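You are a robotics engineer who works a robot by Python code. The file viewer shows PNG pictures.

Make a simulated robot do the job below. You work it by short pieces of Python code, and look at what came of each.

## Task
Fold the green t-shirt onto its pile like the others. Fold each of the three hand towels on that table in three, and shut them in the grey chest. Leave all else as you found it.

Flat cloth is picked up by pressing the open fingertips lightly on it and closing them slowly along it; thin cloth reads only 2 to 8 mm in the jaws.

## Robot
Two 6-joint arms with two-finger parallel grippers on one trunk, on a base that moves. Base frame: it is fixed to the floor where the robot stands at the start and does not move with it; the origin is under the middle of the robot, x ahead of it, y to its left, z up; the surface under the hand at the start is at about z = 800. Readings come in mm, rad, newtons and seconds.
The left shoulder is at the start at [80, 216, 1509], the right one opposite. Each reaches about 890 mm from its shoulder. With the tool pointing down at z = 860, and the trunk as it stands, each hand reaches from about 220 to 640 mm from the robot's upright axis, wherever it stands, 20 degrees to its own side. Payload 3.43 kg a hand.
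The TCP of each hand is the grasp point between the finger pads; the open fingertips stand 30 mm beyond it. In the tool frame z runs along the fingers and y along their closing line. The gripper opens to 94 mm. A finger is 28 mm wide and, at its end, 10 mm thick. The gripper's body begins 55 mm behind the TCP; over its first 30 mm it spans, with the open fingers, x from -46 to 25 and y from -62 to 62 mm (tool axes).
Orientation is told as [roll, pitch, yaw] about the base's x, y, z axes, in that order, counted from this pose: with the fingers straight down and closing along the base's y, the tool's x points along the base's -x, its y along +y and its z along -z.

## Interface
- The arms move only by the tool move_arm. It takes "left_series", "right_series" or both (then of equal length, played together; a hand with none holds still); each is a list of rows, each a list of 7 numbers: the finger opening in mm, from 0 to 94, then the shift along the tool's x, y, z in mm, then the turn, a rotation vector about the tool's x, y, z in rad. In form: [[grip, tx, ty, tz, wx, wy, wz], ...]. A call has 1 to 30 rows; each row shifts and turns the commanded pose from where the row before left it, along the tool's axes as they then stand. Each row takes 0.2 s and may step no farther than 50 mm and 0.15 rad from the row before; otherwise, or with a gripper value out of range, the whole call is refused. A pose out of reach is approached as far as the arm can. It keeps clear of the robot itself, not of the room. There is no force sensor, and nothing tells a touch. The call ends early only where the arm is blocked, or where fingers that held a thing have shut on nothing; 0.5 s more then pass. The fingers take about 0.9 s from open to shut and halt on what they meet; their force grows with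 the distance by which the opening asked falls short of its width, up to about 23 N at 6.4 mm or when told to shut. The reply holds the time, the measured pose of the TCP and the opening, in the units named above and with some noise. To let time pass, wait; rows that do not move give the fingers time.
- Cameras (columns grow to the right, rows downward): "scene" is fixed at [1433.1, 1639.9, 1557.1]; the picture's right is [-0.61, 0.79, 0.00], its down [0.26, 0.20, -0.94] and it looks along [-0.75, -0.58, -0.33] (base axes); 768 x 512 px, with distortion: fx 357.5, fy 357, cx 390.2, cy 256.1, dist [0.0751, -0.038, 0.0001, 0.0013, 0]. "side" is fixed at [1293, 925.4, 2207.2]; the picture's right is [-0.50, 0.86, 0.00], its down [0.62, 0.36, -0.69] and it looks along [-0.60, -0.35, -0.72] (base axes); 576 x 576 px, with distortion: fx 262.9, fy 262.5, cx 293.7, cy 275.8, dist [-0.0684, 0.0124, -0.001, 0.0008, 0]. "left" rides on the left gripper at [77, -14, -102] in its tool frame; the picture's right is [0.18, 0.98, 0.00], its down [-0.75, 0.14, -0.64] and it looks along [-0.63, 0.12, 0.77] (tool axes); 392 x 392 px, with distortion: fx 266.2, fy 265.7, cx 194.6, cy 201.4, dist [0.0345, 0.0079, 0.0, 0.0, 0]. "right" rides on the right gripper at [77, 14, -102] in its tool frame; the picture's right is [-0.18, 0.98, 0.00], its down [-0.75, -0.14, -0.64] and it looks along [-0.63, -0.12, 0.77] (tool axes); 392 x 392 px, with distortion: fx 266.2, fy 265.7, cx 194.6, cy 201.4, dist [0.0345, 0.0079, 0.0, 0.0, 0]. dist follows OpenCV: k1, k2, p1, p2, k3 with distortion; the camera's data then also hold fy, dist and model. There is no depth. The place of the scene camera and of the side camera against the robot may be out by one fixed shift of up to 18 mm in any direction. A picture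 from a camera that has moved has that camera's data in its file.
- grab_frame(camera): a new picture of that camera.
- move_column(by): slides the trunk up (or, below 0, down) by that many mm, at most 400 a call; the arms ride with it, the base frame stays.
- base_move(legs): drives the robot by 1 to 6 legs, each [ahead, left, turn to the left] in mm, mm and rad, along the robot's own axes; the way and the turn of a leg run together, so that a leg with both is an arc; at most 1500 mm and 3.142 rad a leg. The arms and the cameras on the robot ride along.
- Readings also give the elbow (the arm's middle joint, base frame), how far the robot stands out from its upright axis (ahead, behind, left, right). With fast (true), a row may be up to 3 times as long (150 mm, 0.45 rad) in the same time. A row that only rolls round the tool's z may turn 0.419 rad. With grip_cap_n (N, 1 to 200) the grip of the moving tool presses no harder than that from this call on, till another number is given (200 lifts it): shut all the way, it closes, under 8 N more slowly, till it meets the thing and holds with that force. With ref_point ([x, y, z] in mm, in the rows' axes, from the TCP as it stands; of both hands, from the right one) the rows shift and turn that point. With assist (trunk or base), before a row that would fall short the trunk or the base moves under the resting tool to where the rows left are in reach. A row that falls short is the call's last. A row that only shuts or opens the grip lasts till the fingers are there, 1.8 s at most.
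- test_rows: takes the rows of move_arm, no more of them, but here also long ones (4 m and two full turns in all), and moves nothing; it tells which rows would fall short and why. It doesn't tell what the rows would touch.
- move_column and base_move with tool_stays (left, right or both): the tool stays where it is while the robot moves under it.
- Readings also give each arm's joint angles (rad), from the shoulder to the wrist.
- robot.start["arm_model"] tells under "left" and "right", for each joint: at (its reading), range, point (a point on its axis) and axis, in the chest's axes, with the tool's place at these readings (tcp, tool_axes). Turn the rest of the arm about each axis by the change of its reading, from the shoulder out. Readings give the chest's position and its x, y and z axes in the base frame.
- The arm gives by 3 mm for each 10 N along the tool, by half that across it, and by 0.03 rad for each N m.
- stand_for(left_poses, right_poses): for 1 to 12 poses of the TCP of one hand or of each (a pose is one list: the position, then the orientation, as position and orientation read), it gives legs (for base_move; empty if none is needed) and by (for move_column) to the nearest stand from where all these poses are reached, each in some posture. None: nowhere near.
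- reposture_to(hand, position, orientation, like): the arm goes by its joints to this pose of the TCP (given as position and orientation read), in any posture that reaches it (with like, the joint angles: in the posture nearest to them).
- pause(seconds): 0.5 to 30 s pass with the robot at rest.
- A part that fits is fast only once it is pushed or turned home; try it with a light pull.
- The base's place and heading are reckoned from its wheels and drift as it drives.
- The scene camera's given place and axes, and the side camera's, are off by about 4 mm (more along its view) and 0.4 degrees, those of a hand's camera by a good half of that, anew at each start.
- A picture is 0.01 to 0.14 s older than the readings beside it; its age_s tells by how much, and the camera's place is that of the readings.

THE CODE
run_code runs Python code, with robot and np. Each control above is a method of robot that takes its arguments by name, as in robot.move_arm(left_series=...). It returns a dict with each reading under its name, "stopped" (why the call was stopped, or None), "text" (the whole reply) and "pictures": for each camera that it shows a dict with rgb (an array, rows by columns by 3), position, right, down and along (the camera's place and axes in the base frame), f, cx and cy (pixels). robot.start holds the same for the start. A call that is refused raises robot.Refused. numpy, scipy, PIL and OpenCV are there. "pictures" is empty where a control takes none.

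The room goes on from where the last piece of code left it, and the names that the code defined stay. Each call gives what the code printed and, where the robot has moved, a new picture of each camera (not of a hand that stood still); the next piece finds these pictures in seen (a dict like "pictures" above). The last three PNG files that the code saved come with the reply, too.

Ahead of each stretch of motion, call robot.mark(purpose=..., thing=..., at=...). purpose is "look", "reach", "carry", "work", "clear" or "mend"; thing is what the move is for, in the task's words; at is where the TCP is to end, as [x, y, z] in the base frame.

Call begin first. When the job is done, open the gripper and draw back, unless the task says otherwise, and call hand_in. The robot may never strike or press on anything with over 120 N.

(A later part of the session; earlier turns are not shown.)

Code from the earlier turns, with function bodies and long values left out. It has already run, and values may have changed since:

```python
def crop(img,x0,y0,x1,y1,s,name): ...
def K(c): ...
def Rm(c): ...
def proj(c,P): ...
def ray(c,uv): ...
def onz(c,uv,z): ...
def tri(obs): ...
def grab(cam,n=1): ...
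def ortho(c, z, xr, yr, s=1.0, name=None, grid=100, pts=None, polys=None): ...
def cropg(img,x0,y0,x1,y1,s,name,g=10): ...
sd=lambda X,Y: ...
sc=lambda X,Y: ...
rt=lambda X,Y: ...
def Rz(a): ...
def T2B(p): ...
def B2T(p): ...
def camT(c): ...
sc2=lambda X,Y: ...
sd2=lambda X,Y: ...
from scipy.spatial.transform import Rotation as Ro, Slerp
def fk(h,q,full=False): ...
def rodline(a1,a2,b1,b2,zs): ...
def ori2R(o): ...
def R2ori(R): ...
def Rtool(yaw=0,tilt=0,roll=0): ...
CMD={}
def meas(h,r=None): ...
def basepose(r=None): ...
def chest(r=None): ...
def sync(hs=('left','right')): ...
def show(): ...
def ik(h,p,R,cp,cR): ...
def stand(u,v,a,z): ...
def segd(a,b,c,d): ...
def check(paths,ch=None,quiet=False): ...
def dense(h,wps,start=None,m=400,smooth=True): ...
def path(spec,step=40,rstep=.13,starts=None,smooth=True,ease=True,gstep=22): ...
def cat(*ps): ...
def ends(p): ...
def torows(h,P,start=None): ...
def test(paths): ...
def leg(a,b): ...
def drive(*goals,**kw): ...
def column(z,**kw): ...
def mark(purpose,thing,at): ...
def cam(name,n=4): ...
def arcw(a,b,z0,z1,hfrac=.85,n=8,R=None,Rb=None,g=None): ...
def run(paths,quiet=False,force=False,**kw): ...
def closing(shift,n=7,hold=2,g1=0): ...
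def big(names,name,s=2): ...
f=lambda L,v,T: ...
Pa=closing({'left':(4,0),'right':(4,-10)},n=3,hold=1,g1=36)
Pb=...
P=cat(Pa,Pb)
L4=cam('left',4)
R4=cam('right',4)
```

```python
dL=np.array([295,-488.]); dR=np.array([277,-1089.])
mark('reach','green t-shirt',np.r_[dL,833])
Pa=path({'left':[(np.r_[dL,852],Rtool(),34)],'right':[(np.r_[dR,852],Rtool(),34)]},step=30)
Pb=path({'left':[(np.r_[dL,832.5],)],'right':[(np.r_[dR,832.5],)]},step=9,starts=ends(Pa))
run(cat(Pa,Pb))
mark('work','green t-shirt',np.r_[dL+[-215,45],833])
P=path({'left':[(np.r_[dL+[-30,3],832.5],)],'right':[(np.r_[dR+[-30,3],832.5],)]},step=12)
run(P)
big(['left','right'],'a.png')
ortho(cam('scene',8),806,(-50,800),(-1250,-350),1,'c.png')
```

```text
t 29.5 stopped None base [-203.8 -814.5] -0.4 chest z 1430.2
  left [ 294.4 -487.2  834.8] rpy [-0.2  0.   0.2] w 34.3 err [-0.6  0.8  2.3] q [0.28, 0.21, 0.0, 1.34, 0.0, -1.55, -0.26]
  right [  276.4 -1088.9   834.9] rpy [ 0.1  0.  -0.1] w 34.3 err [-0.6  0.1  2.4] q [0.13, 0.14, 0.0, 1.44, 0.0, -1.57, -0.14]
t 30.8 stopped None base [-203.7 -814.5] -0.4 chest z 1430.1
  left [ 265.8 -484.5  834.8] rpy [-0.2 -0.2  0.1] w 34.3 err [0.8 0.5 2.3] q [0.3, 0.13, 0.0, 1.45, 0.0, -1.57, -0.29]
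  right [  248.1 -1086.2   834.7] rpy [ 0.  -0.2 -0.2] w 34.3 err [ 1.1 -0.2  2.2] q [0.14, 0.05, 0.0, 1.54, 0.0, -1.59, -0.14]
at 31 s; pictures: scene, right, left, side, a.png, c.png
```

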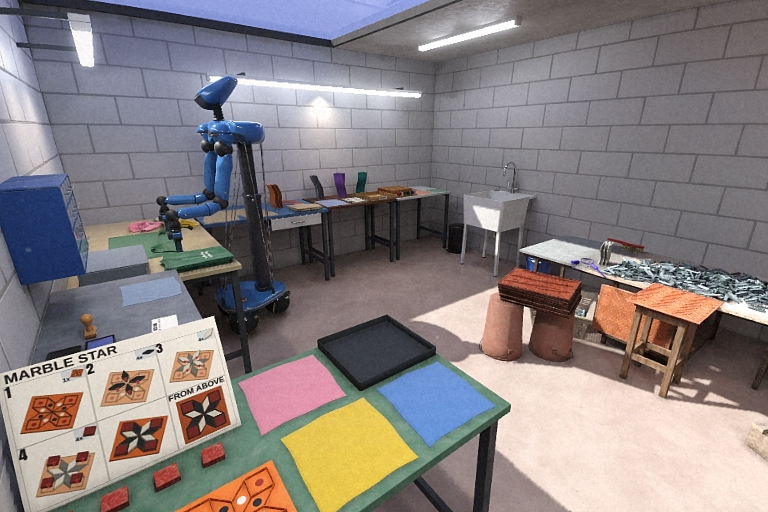

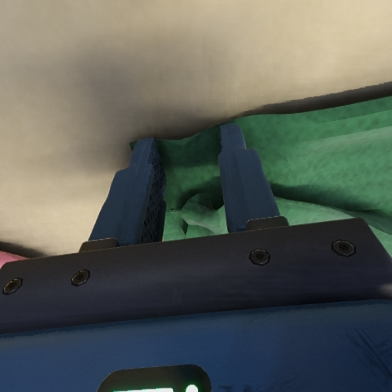

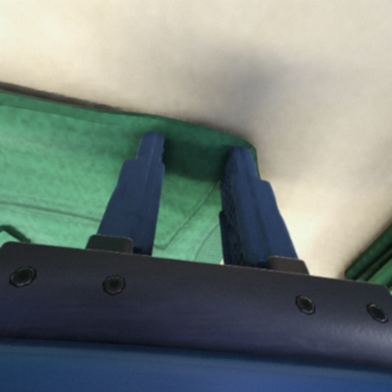

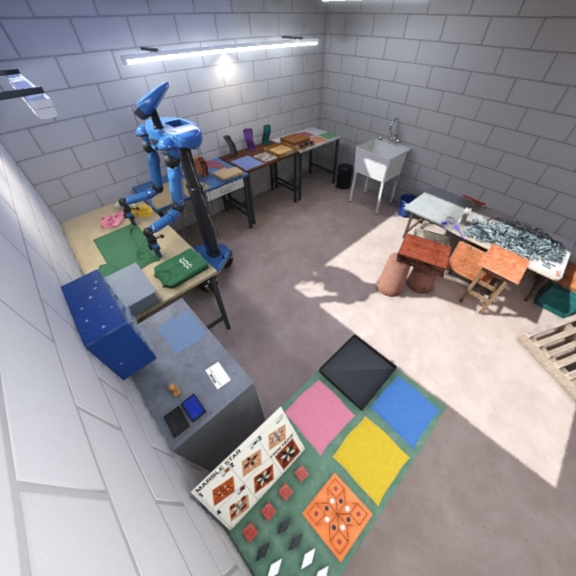

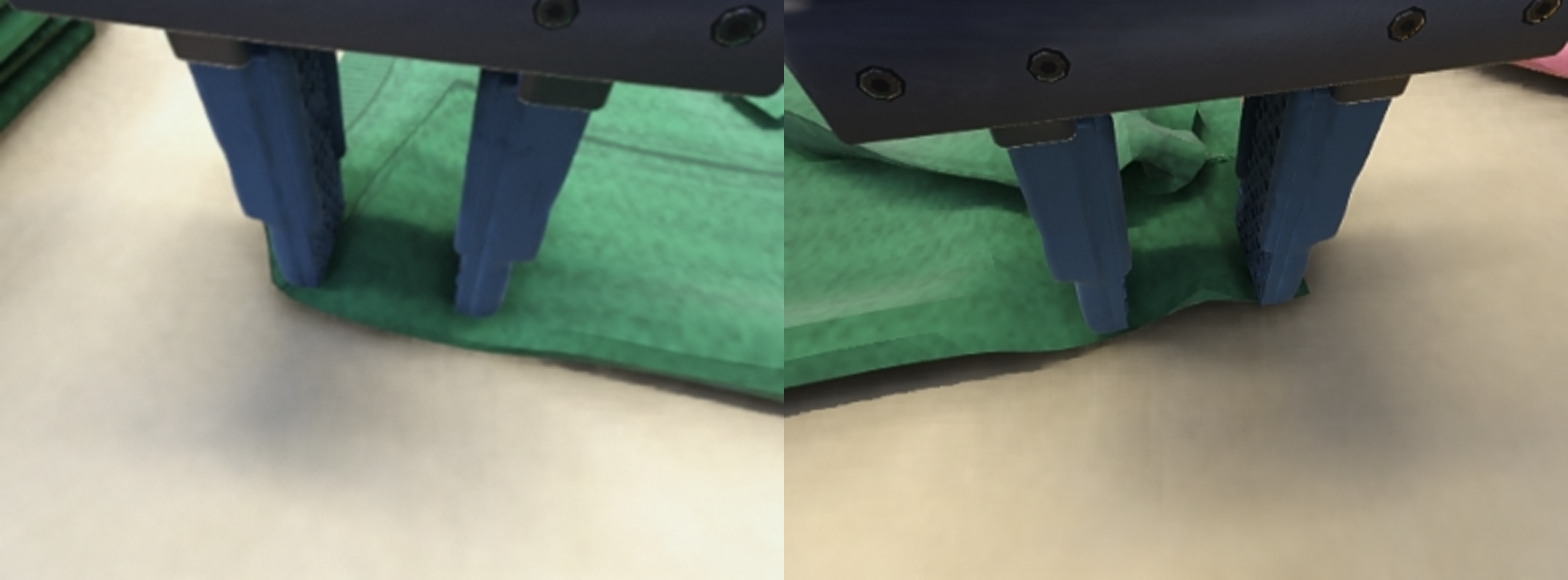

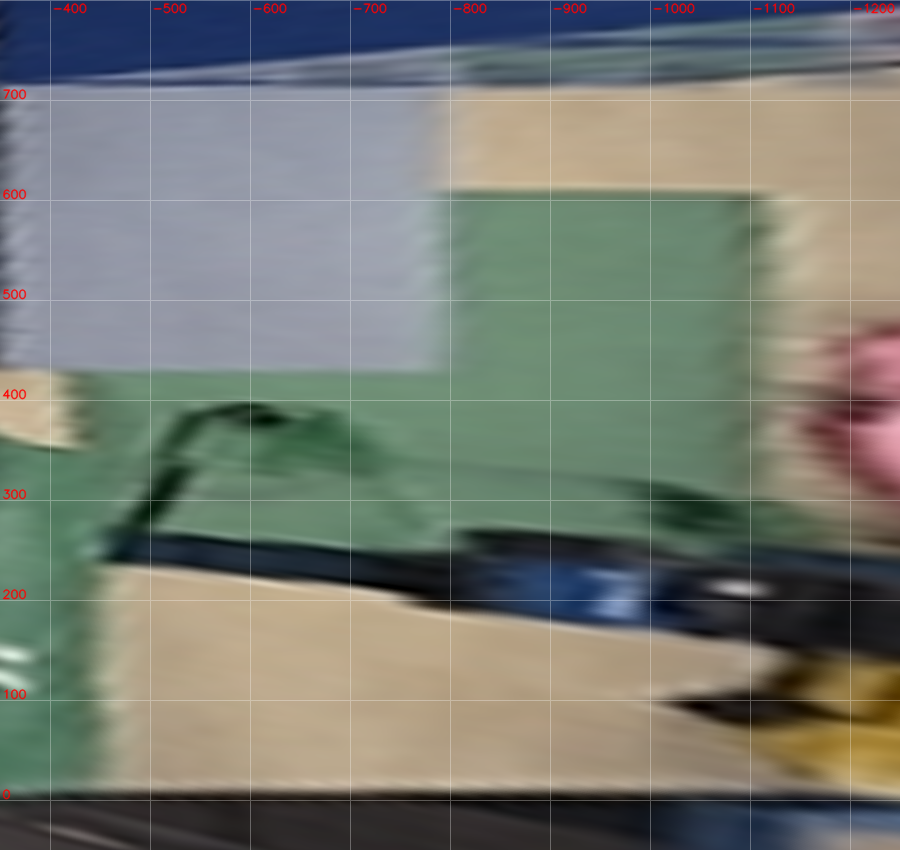

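```python
D=np.array([-212,45])
P=path({'left':[(np.r_[dL+D,832.5],)],'right':[(np.r_[dR+D,832.5],)]},step=22)
print(check(P)); run(P)
mark('reach','green t-shirt',(110,-585,900))
P=path({'left':[(np.r_[dL+D+[2,-4],860],None,40),((105,-570,905),Rtool(),56)],'right':[(np.r_[dR+D,860],None,36),((62,-1025,905),Rtool(),50)]},step=35)
run(P)
L4=cam('left',4);R4=cam('right',4)
ortho(R4,808,(-20,300),(-1200,-800),2.2,'a.png',25)
ortho(L4,808,(0,350),(-800,-350),2,'b.png',25)
ortho(cam('side',12),803,(-50,800),(-1250,-350),1,'c.png')
```

```text
left 10 rows {} elbow z 1066
right 10 rows {} elbow z 1066
arm gap 389 at 9
{'left': 0.41, 'right': 0.41, 'gap': np.float64(388.90628393837244)}
t 33.3 stopped None base [-203.7 -814.5] -0.4 chest z 1430.1
  left [  89.6 -444.1  834.7] rpy [-0.2 -0.2  0.2] w 34.3 err [ 6.6 -1.1  2.2] q [0.66, -0.26, 0.0, 1.85, 0.0, -1.59, -0.65]
  right [   65.4 -1044.2   835. ] rpy [-0.  -0.1 -0.1] w 34.3 err [ 0.4 -0.2  2.5] q [0.06, -0.46, 0.0, 2.0, 0.0, -1.53, -0.06]
time: 33.3
left_position: [338.1, -743.8, 834.7]
left_orientation: [-0.003, -0.004, -0.27]
left_grip_width: 34.3
left_joint angles: [0.66, -0.264, 0.0, 1.854, 0.005, -1.59, -0.646]
left_elbow: [42.0, -859.0, 1071.0]
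left hand out of reach, approached as far as the arm can: row 10 (row 10: the arm would meet the robot's body; short by 6.0 mm and 0.0 rad)
right_position: [152.4, -1314.9, 835.0]
right_orientation: [0.0, -0.002, -0.276]
right_grip_width: 34.3
right_joint angles: [0.056, -0.463, 0.0, 1.995, 0.0, -1.531, -0.063]
right_elbow: [-146.0, -1209.0, 1089.0]
left joints allow a turn about the tool's z of: [2.269, -3.665]
right joints allow a turn about the tool's z of: [2.967, -2.793]
trunk travel left (down, up): [-762.0, 78.0]
robot x, y, heading: [-44.5, -1021.0, -0.281]
stands out: [340.0, 360.0, 430.0, 320.0]
chest position: [-41.0, -1022.8, 1430.1]
chest axes: [[0.9599, -0.2803, 0.0], [0.2803, 0.9599, 0.0003], [-0.0001, -0.0003, 1.0]]
Traceback (most recent call last):
  File "code23", line 4, in <module>
    print(check(P)); run(P)
                     ~~~^^^
  File "code15", line 13, in run
    show(); print(r['text']); sync(list(paths)); raise RuntimeError('stopped: '+str(r['stopped'])+str(odd))
                                                 ^^^^^^^^^^^^^^^^^^^^^^^^^^^^^^^^^^^^^^^^^^^^^^^^^^^^^^^^^^
RuntimeError: stopped: None['left hand out of reach, approached as far as the arm can']
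at 33 s; pictures: scene, right, left, side
```

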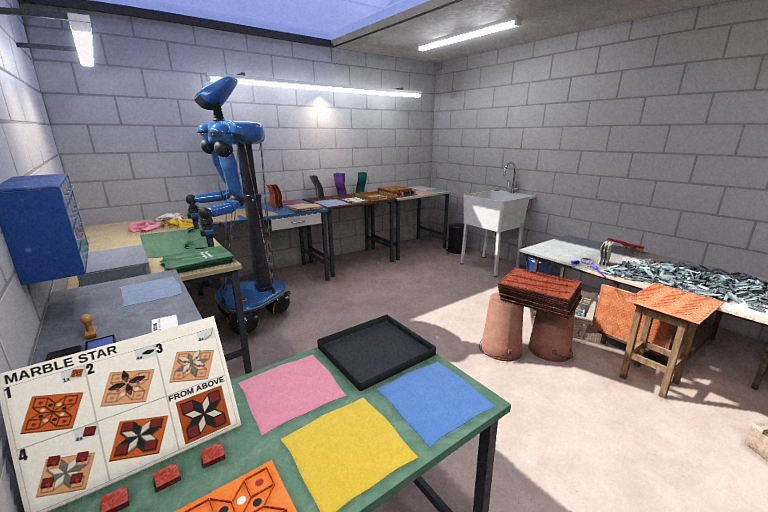

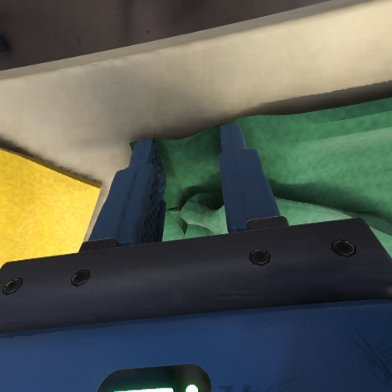

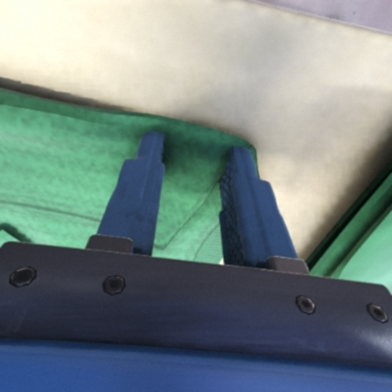

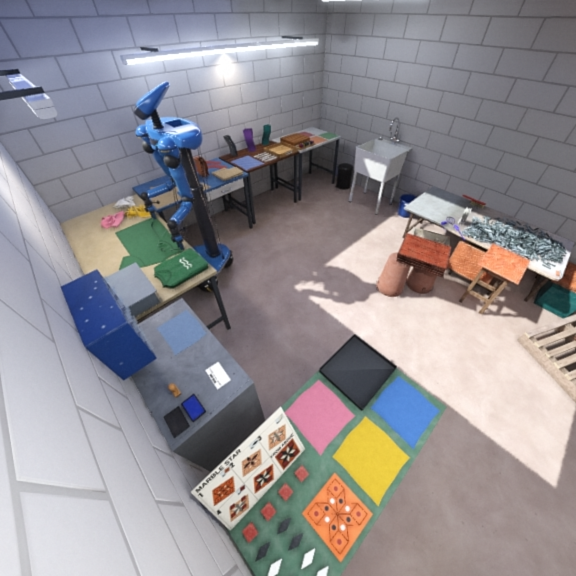

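```python
def test(paths):
    a={}; n=len(next(iter(paths.values())))
    idx=np.unique(np.round(np.linspace(0,n-1,min(n,30))).astype(int))
    for h,P in paths.items(): a[h+'_series']=torows(h,[P[i] for i in idx])
    return robot.test_rows(**a)['text']
_run=run
def run(paths,quiet=False,force=False,**kw):
    t=test(paths)
    if 'every row is in reach' not in t and not force: check(paths); raise RuntimeError('not run: '+t)
    return _run(paths,quiet,force,**kw)
mark('reach','green t-shirt',(110,-585,900))
P=path({'left':[((95,-449,862),None,40),((108,-570,905),Rtool(),56)],'right':[((66,-1044,862),None,36),((64,-1030,905),Rtool(),50)]},step=35)
run(P)
L4=cam('left',4);R4=cam('right',4)
ortho(R4,808,(-20,300),(-1200,-800),2.2,'a.png',25)
ortho(L4,808,(0,350),(-800,-350),2,'b.png',25)
ortho(cam('side',12),803,(-50,800),(-1250,-350),1,'c.png')
```

```text
t 35.4 stopped None base [-203.7 -814.5] -0.4 chest z 1430.1
  left [ 107.1 -570.6  901.8] rpy [ 0.1  0.4 -0.2] w 57.1 err [-0.9 -0.6 -3.2] q [0.14, -0.35, 0.0, 2.13, -0.0, -1.79, -0.13]
  right [   63.2 -1029.4   903.5] rpy [0.1 0.  0.3] w 51.2 err [-0.8  0.6 -1.5] q [-0.02, -0.48, 0.0, 2.22, 0.0, -1.74, 0.0]
at 35 s; pictures: scene, right, left, side, a.png, b.png, c.png
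```

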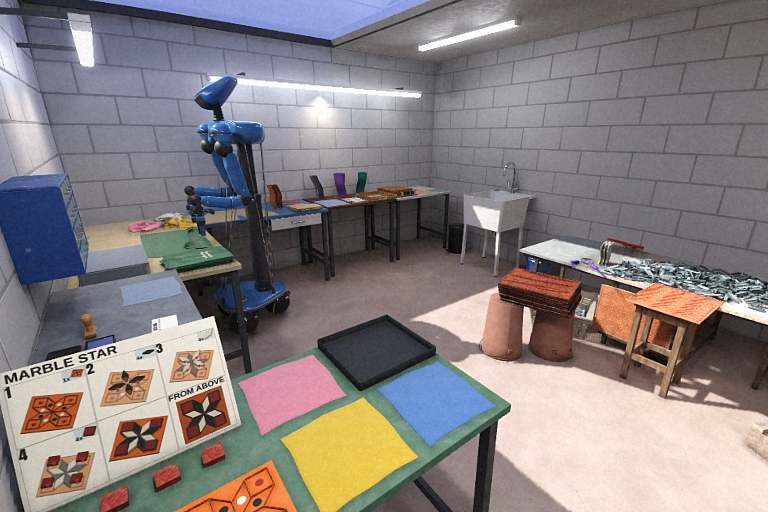

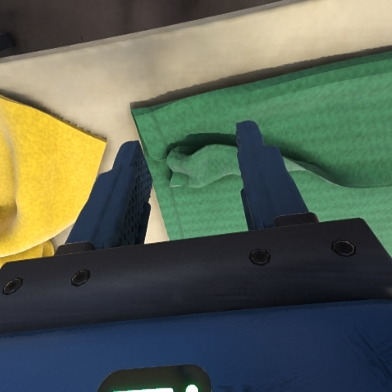

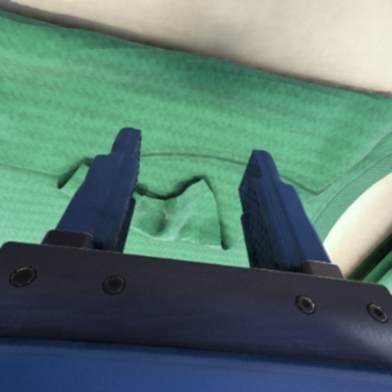

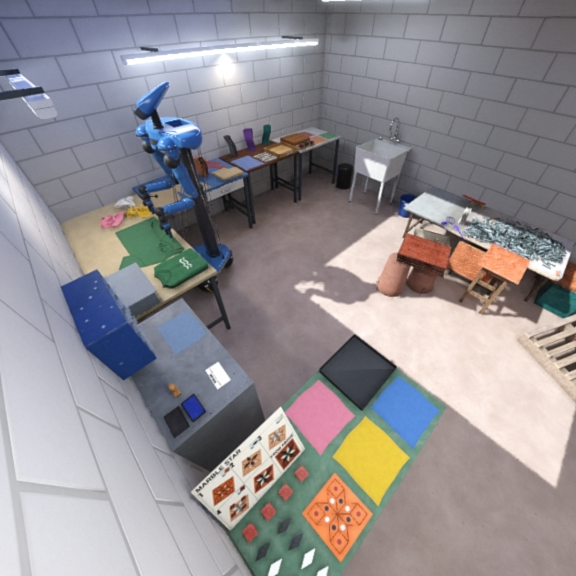

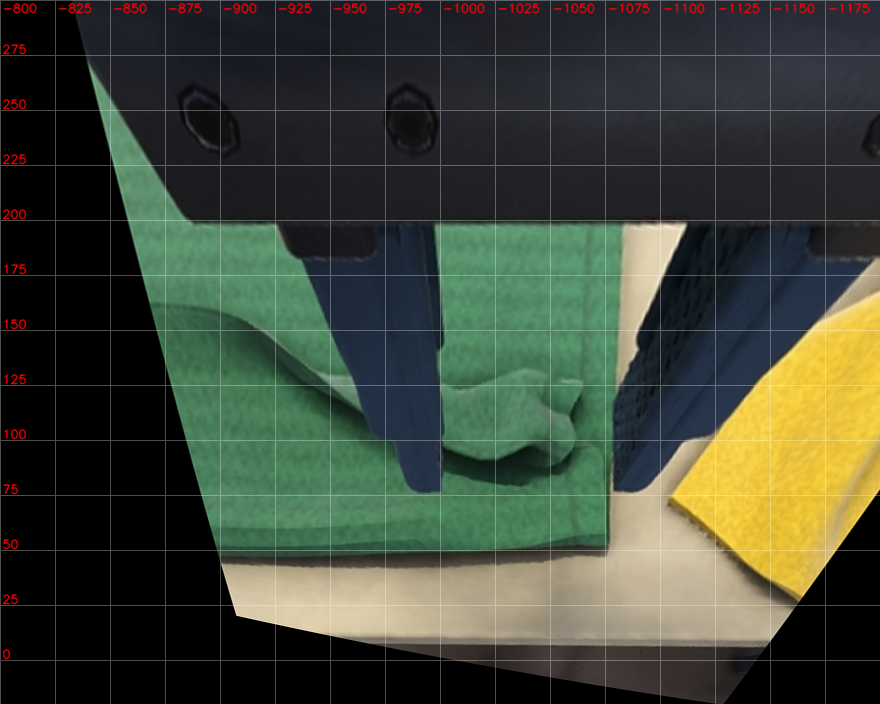

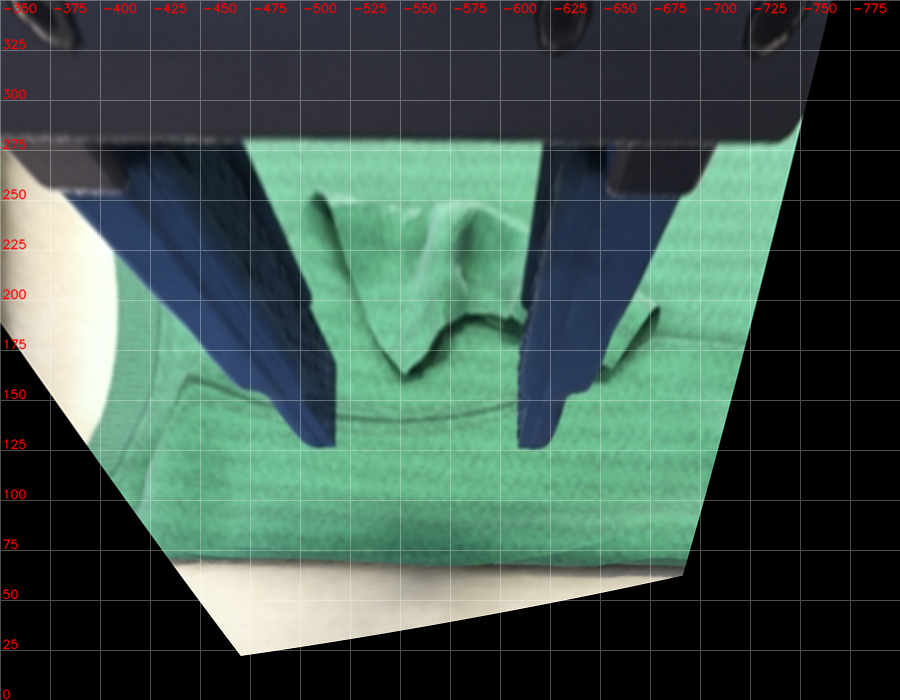

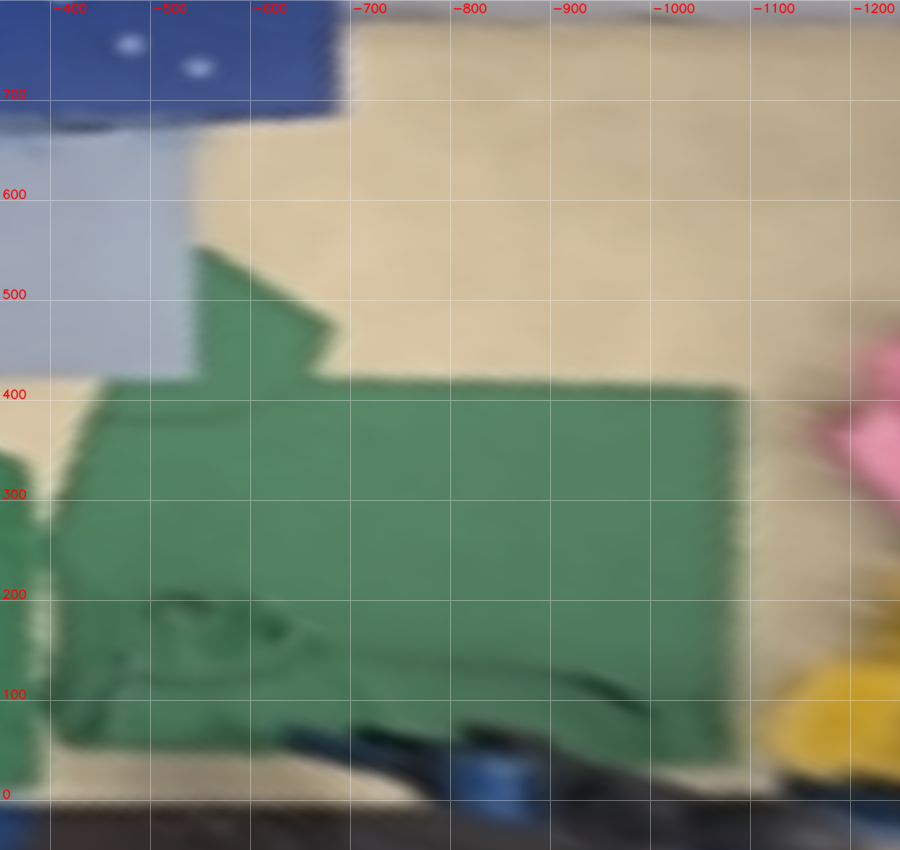

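```python
for h in CMD: CMD[h]=(CMD[h][0]-[0,0,2.4],CMD[h][1])
mark('work','green t-shirt',(310,-585,838))
Pa=path({'left':[((120,-581,860),None,44),((132,-582,837.5),None,44)],'right':[((62,-1028,860),None,36),((66,-1027,837.5),None,36)]},step=25)
Pb=path({'left':[((305,-586,837.5),)],'right':[((165,-1031,837.5),)]},step=22,starts=ends(Pa))
Pc=path({'left':[((335,-580,905),Rtool(0,0),44)],'right':[((195,-1035,905),Rtool(),44)]},step=35,starts=ends(Pb))
run(cat(Pa,Pb,Pc))
L4=cam('left',4);R4=cam('right',4)
ortho(R4,806,(80,400),(-1200,-800),2.2,'a.png',25)
ortho(L4,806,(200,550),(-800,-350),2,'b.png',25)
ortho(cam('side',12),803,(-50,800),(-1250,-350),1,'c.png')
```

```text
t 39.3 stopped None base [-203.7 -814.5] -0.4 chest z 1430.0
  left [ 334.  -580.5  903.4] rpy [-0.1  0.2 -0.2] w 43.2 err [-1.  -0.5 -1.6] q [0.05, 0.27, 0.0, 1.47, 0.0, -1.74, -0.05]
  right [  194.1 -1034.2   905.5] rpy [0.1 0.2 0.3] w 42.9 err [-0.9  0.8  0.5] q [0.0, -0.1, 0.0, 1.93, 0.0, -1.83, -0.02]
at 39 s; pictures: scene, right, left, side, a.png, b.png, c.png
```

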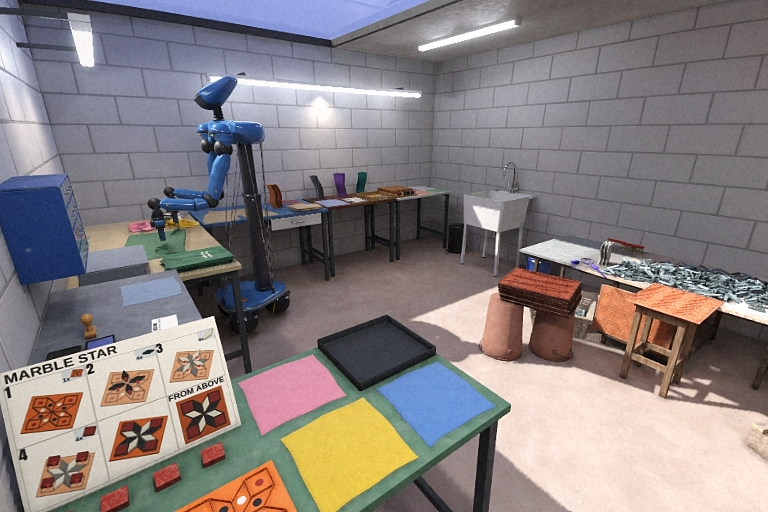

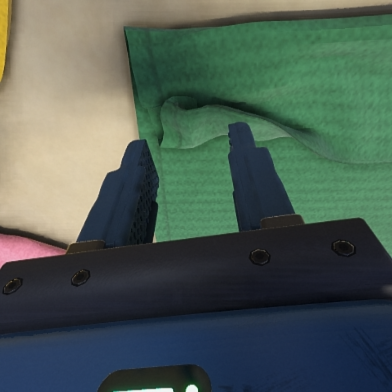

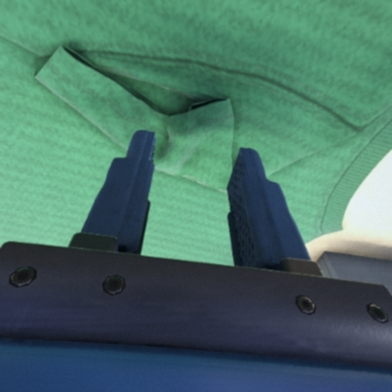

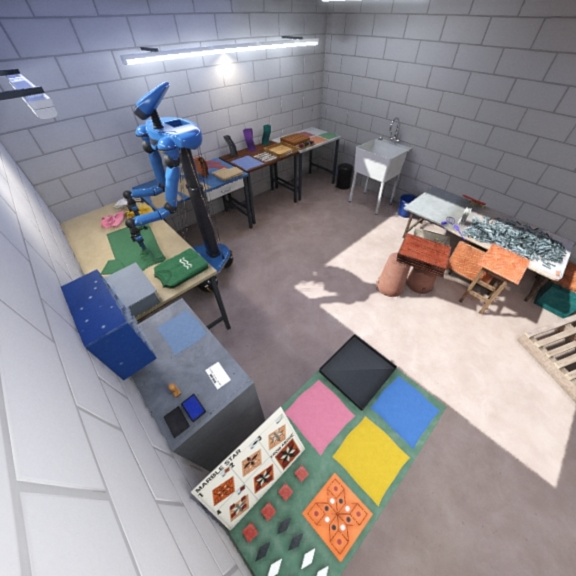

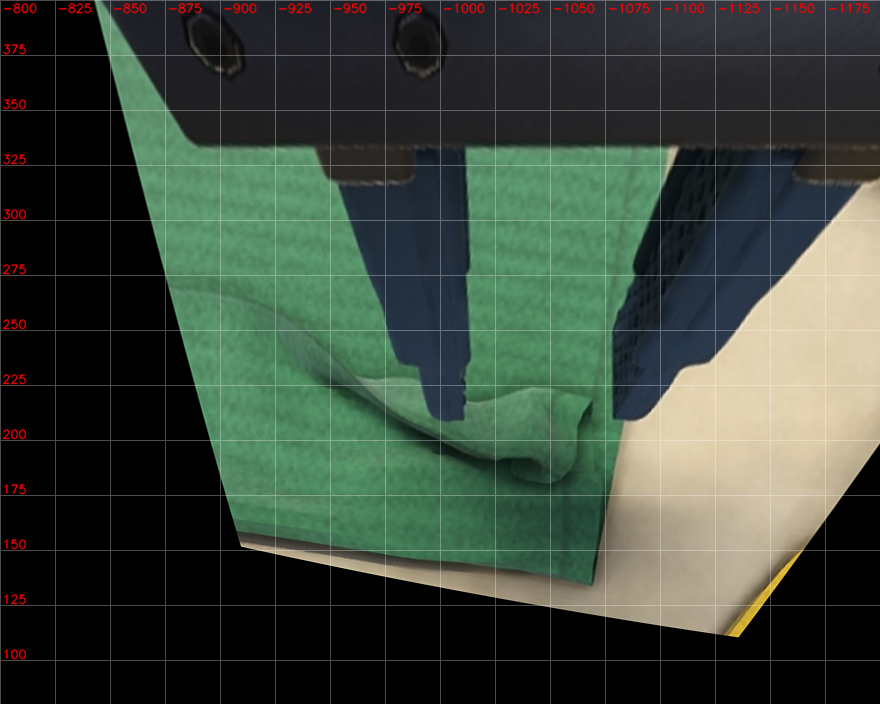

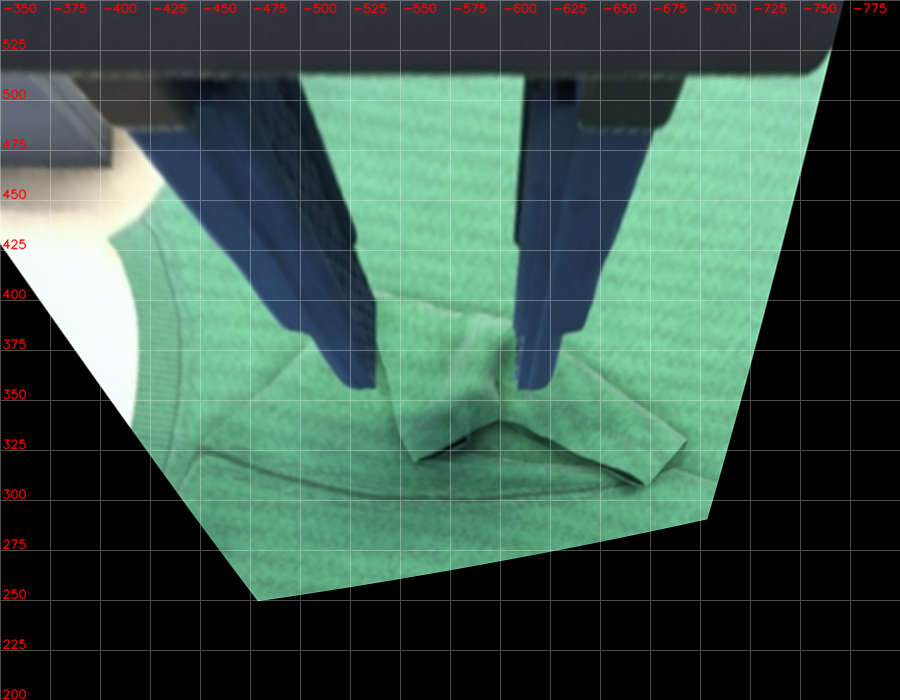

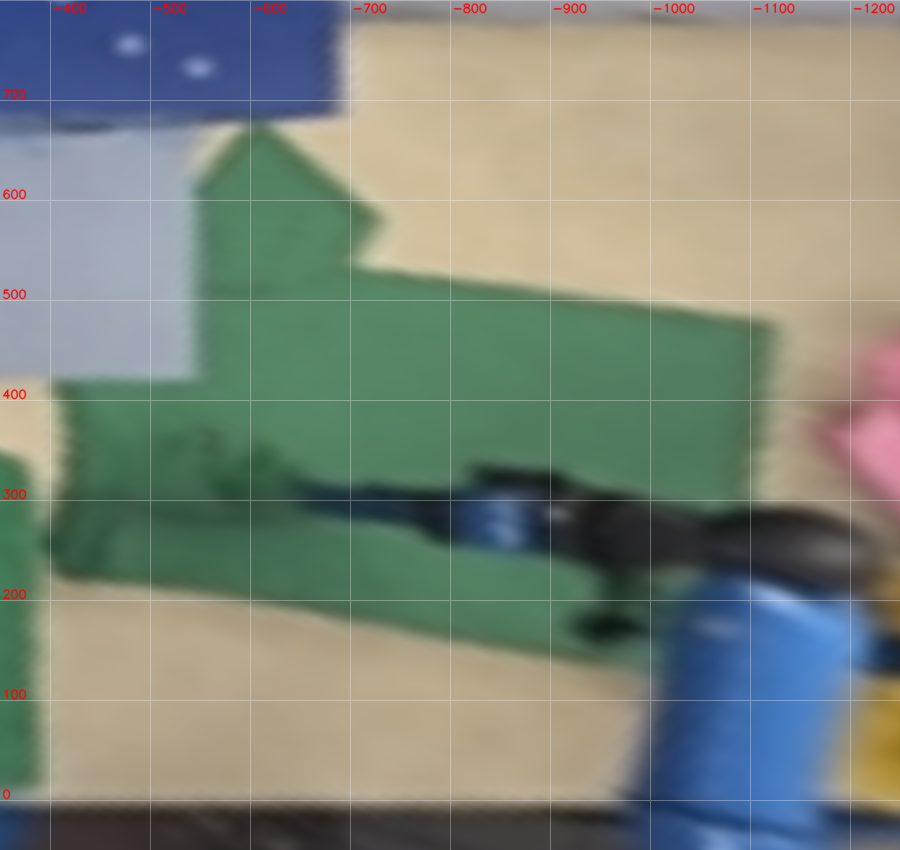

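```python
CMD['left']=(CMD['left'][0]-[0,0,1.0],CMD['left'][1])
H0=np.array([134,-1069,0.]); H1=np.array([40,-1078,0.]); ang=np.radians(7.3)
def rig(p,f):
    p=np.array(p,float); return H0+(H1-H0)*f+Rz(ang*f)@(p-H0)
pl=np.array([345,-572,836.]); pr=np.array([197,-1028,836.])
mark('mend','green t-shirt',rig(pl,1))
Pa=path({'left':[(pl+[0,0,20],Rtool(-7.3),44)],'right':[(pr+[0,0,20],Rtool(-7.3),40)]},step=30)
Pb=path({'left':[(pl,)],'right':[(pr,)]},step=9,starts=ends(Pa))
run(cat(Pa,Pb))
P=path({'left':[(rig(pl,f),Rtool(-7.3*(1-f))) for f in (.5,1)],'right':[(rig(pr,f),Rtool(-7.3*(1-f))) for f in (.5,1)]},step=20)
run(P)
ortho(cam('side',12),803,(-50,800),(-1250,-350),1,'c.png')
```

```text
t 40.9 stopped None base [-203.8 -814.5] -0.4 chest z 1430.2
  left [ 343.6 -572.8  837.4] rpy [ 0.1  0.2 -7.3] w 43.2 err [-1.4 -0.8  1.4] q [0.07, 0.32, 0.0, 1.19, -0.0, -1.52, -0.18]
  right [  195.9 -1026.9   837.4] rpy [ 0.   0.2 -7. ] w 39.9 err [-1.1  1.1  1.4] q [-0.02, -0.1, 0.0, 1.71, 0.0, -1.62, 0.13]
t 43.2 stopped None base [-203.8 -814.5] -0.4 chest z 1430.1
  left [ 185.2 -559.   837.5] rpy [ 0.  -0.2 -0.3] w 43.2 err [-1.  -0.8  1.5] q [0.14, -0.14, 0.0, 1.75, 0.0, -1.61, -0.14]
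  right [   97.  -1028.4   837.3] rpy [0. 0. 0.] w 39.9 err [-0.3  0.9  1.3] q [-0.02, -0.38, 0.0, 1.95, 0.0, -1.57, 0.01]
at 43 s; pictures: scene, right, left, side, c.png
```

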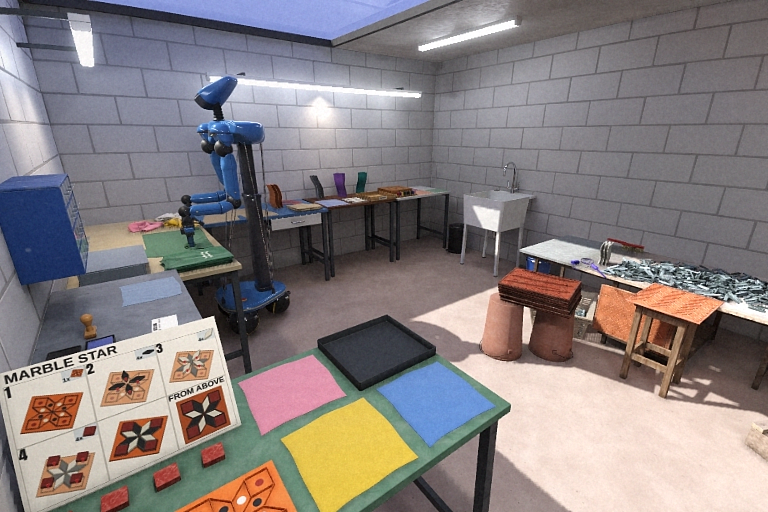

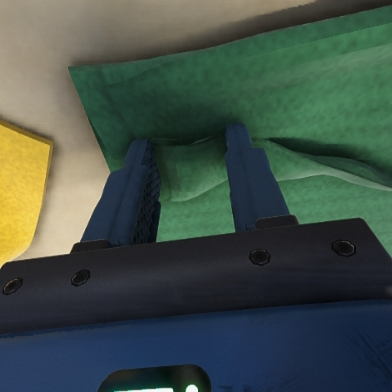

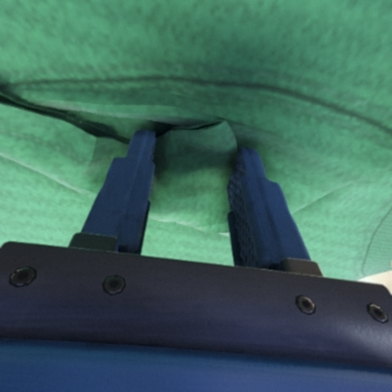

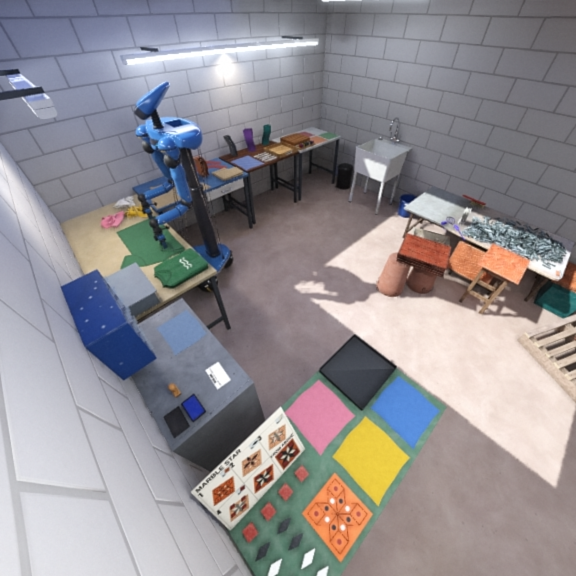

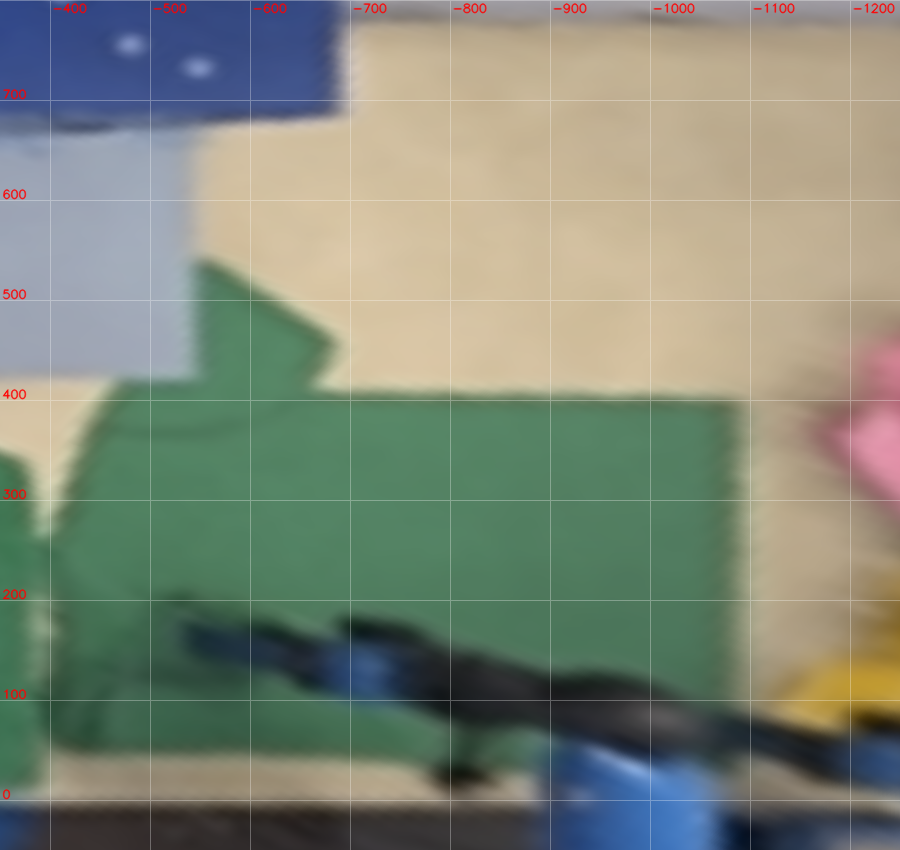

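```python
def tipTCP(tip,R,press=0):
    """TCP for a fingertip centre at tip (x,y) with the lowest fingertip edge at height tip[2]"""
    p=np.array(tip,float)-30*R[:,2]; p[2]+=14*abs(R[2,0]); return p
def foldw(a,b,z0,z1,Ra,Rb,hfrac=.85,n=8,r=None):
    a=np.array(a,float);b=np.array(b,float);r=r or np.linalg.norm(b-a)/2;W=[]
    for i in range(1,n+1):
        t=i/n; ph=np.pi*t; s=.5*t+.5*(1-np.cos(ph))/2
        Rr=Slerp([0,1],Ro.from_matrix([Ra,Rb]))(t).as_matrix()
        W.append((tipTCP(np.r_[a+(b-a)*s,z0+(z1-z0)*t+np.sin(ph)*hfrac*r],Rr),Rr,None))
    return W
def shifted(P,dz): return {h:[(p+[0,0,dz],R,g) for p,R,g in v] for h,v in P.items()}
for H,tl,tp in ((1340,18,25),(1340,18,35),(1310,14,30)):
    st={'left':(tipTCP((528,-562,802),Rtool(0,tl)),Rtool(0,tl),0),'right':(tipTCP((404,-1036,802),Rtool()),Rtool(),0)}
    P=path({'left':foldw((528,-562),(170,-562),802,818,Rtool(0,tl),Rtool(0,tp),r=175),'right':foldw((404,-1036),(282,-1036),802,813,Rtool(),Rtool(0,tp),r=75)},starts=st,step=30)
    P=cat({h:[v] for h,v in st.items()},P)
    print(H,tl,tp,check(P,stand(-203.8,-814.5,-.4,H))); print(test(shifted(P,1430-H)))
```

```text
left 19 rows {'reach': (0.27, 0), 'q4': (0.22, 14), 'q6': (0.07, 10)} elbow z 976
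right 19 rows {'q6': (0.18, 8)} elbow z 976
arm gap 422 at 18
1340 18 25 {'left': 0.07, 'right': 0.18, 'gap': np.float64(421.6155768594354)}
every row is in reach
left 19 rows {'reach': (0.27, 0), 'q4': (0.18, 14), 'q6': (0.17, 9)} elbow z 976
right 19 rows {'q6': (0.24, 7)} elbow z 976
arm gap 409 at 18
1340 18 35 {'left': 0.17, 'right': 0.24, 'gap': np.float64(408.84302673008284)}
every row is in reach
left 19 rows {'reach': (0.28, 0), 'q4': (0.13, 15), 'q6': (-0.01, 10)} elbow z 946
right 19 rows {'q6': (0.13, 8)} elbow z 946
arm gap 417 at 18
1310 14 30 {'left': -0.01, 'right': 0.13, 'gap': np.float64(416.87640790768523)}
every row is in reach
at 43 s; pictures: scene, side
```

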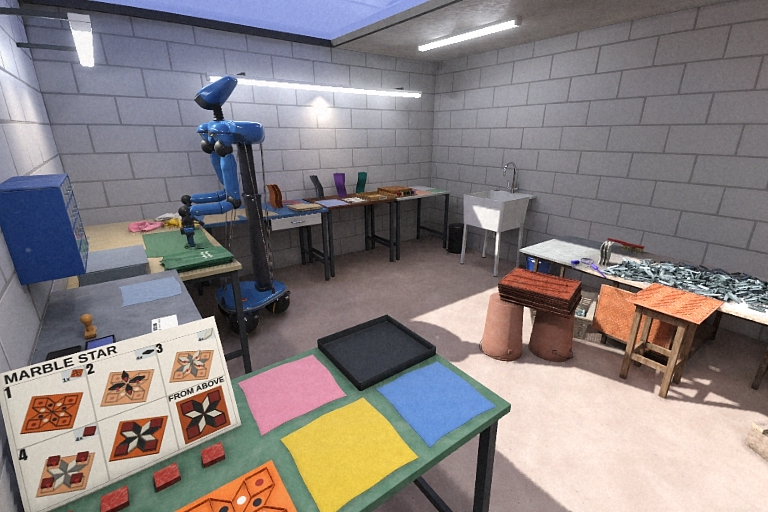

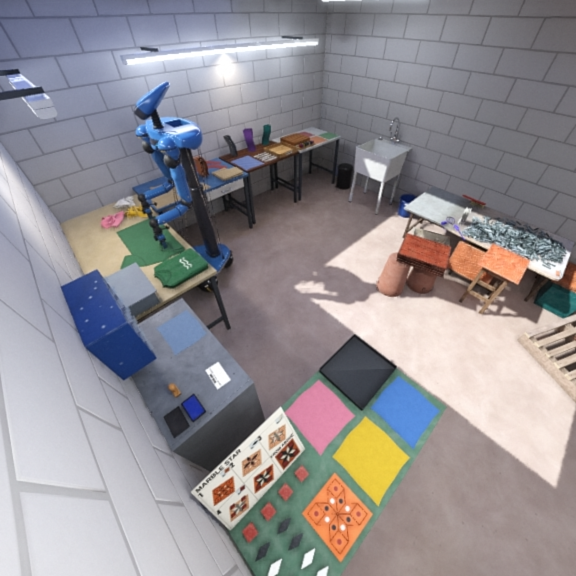

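```python
mark('reach','green t-shirt',(480,-562,915))
P=path({'left':[((192,-558,880),Rtool(0,1),44),((340,-560,975),Rtool(0,9),44),((450,-562,1005),Rtool(0,12),44)],
        'right':[((100,-1029,880),Rtool(),40),((250,-1040,965),Rtool(0,4),44),((370,-1050,1005),Rtool(0,0),44)]})
print(check(P)); run(P)
L5=cam('left',4);R5=cam('right',4)
column(1340)
L4=cam('left',4);R4=cam('right',4)
ortho(R4,802.5,(250,550),(-1200,-800),2.2,'a.png',25)
ortho(L4,802.5,(350,750),(-800,-300),2,'b.png',25)
ortho(L5,802.5,(350,900),(-850,-200),1.5,'c.png',50)
```

```text
left 10 rows {'q6': (0.17, 4)} elbow z 1066
right 10 rows {'q6': (0.02, 8)} elbow z 1066
arm gap 430 at 0
{'left': 0.17, 'right': 0.02, 'gap': np.float64(429.65662701374714)}
t 45.8 stopped None base [-203.8 -814.5] -0.4 chest z 1430.1
  left [ 448.9 -562.8 1004.6] rpy [  0.2 -11.5  -0.3] w 43.2 err [-1.1 -0.8 -0.4] q [0.08, 0.53, 0.0, 1.37, 0.01, -1.7, -0.07]
  right [  369.2 -1048.8  1004.5] rpy [0.  0.2 0.1] w 42.9 err [-0.8  1.2 -0.5] q [0.03, 0.44, 0.0, 1.54, 0.0, -1.98, -0.04]
t 47.5 stopped None base [-203.7 -814.5] -0.4 chest z 1340.5
  left [ 450.  -562.5  914.3] rpy [  0.2 -11.6  -0.3] w 43.2 err [0. 0. 0.] q [0.08, 0.53, 0.0, 1.37, 0.01, -1.7, -0.07]
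  right [  369.9 -1048.7   915.2] rpy [0.  0.2 0.1] w 42.9 err [0. 0. 0.] q [0.02, 0.44, 0.0, 1.54, 0.0, -1.98, -0.04]
at 47 s; pictures: scene, right, left, side, a.png, b.png, c.png
```

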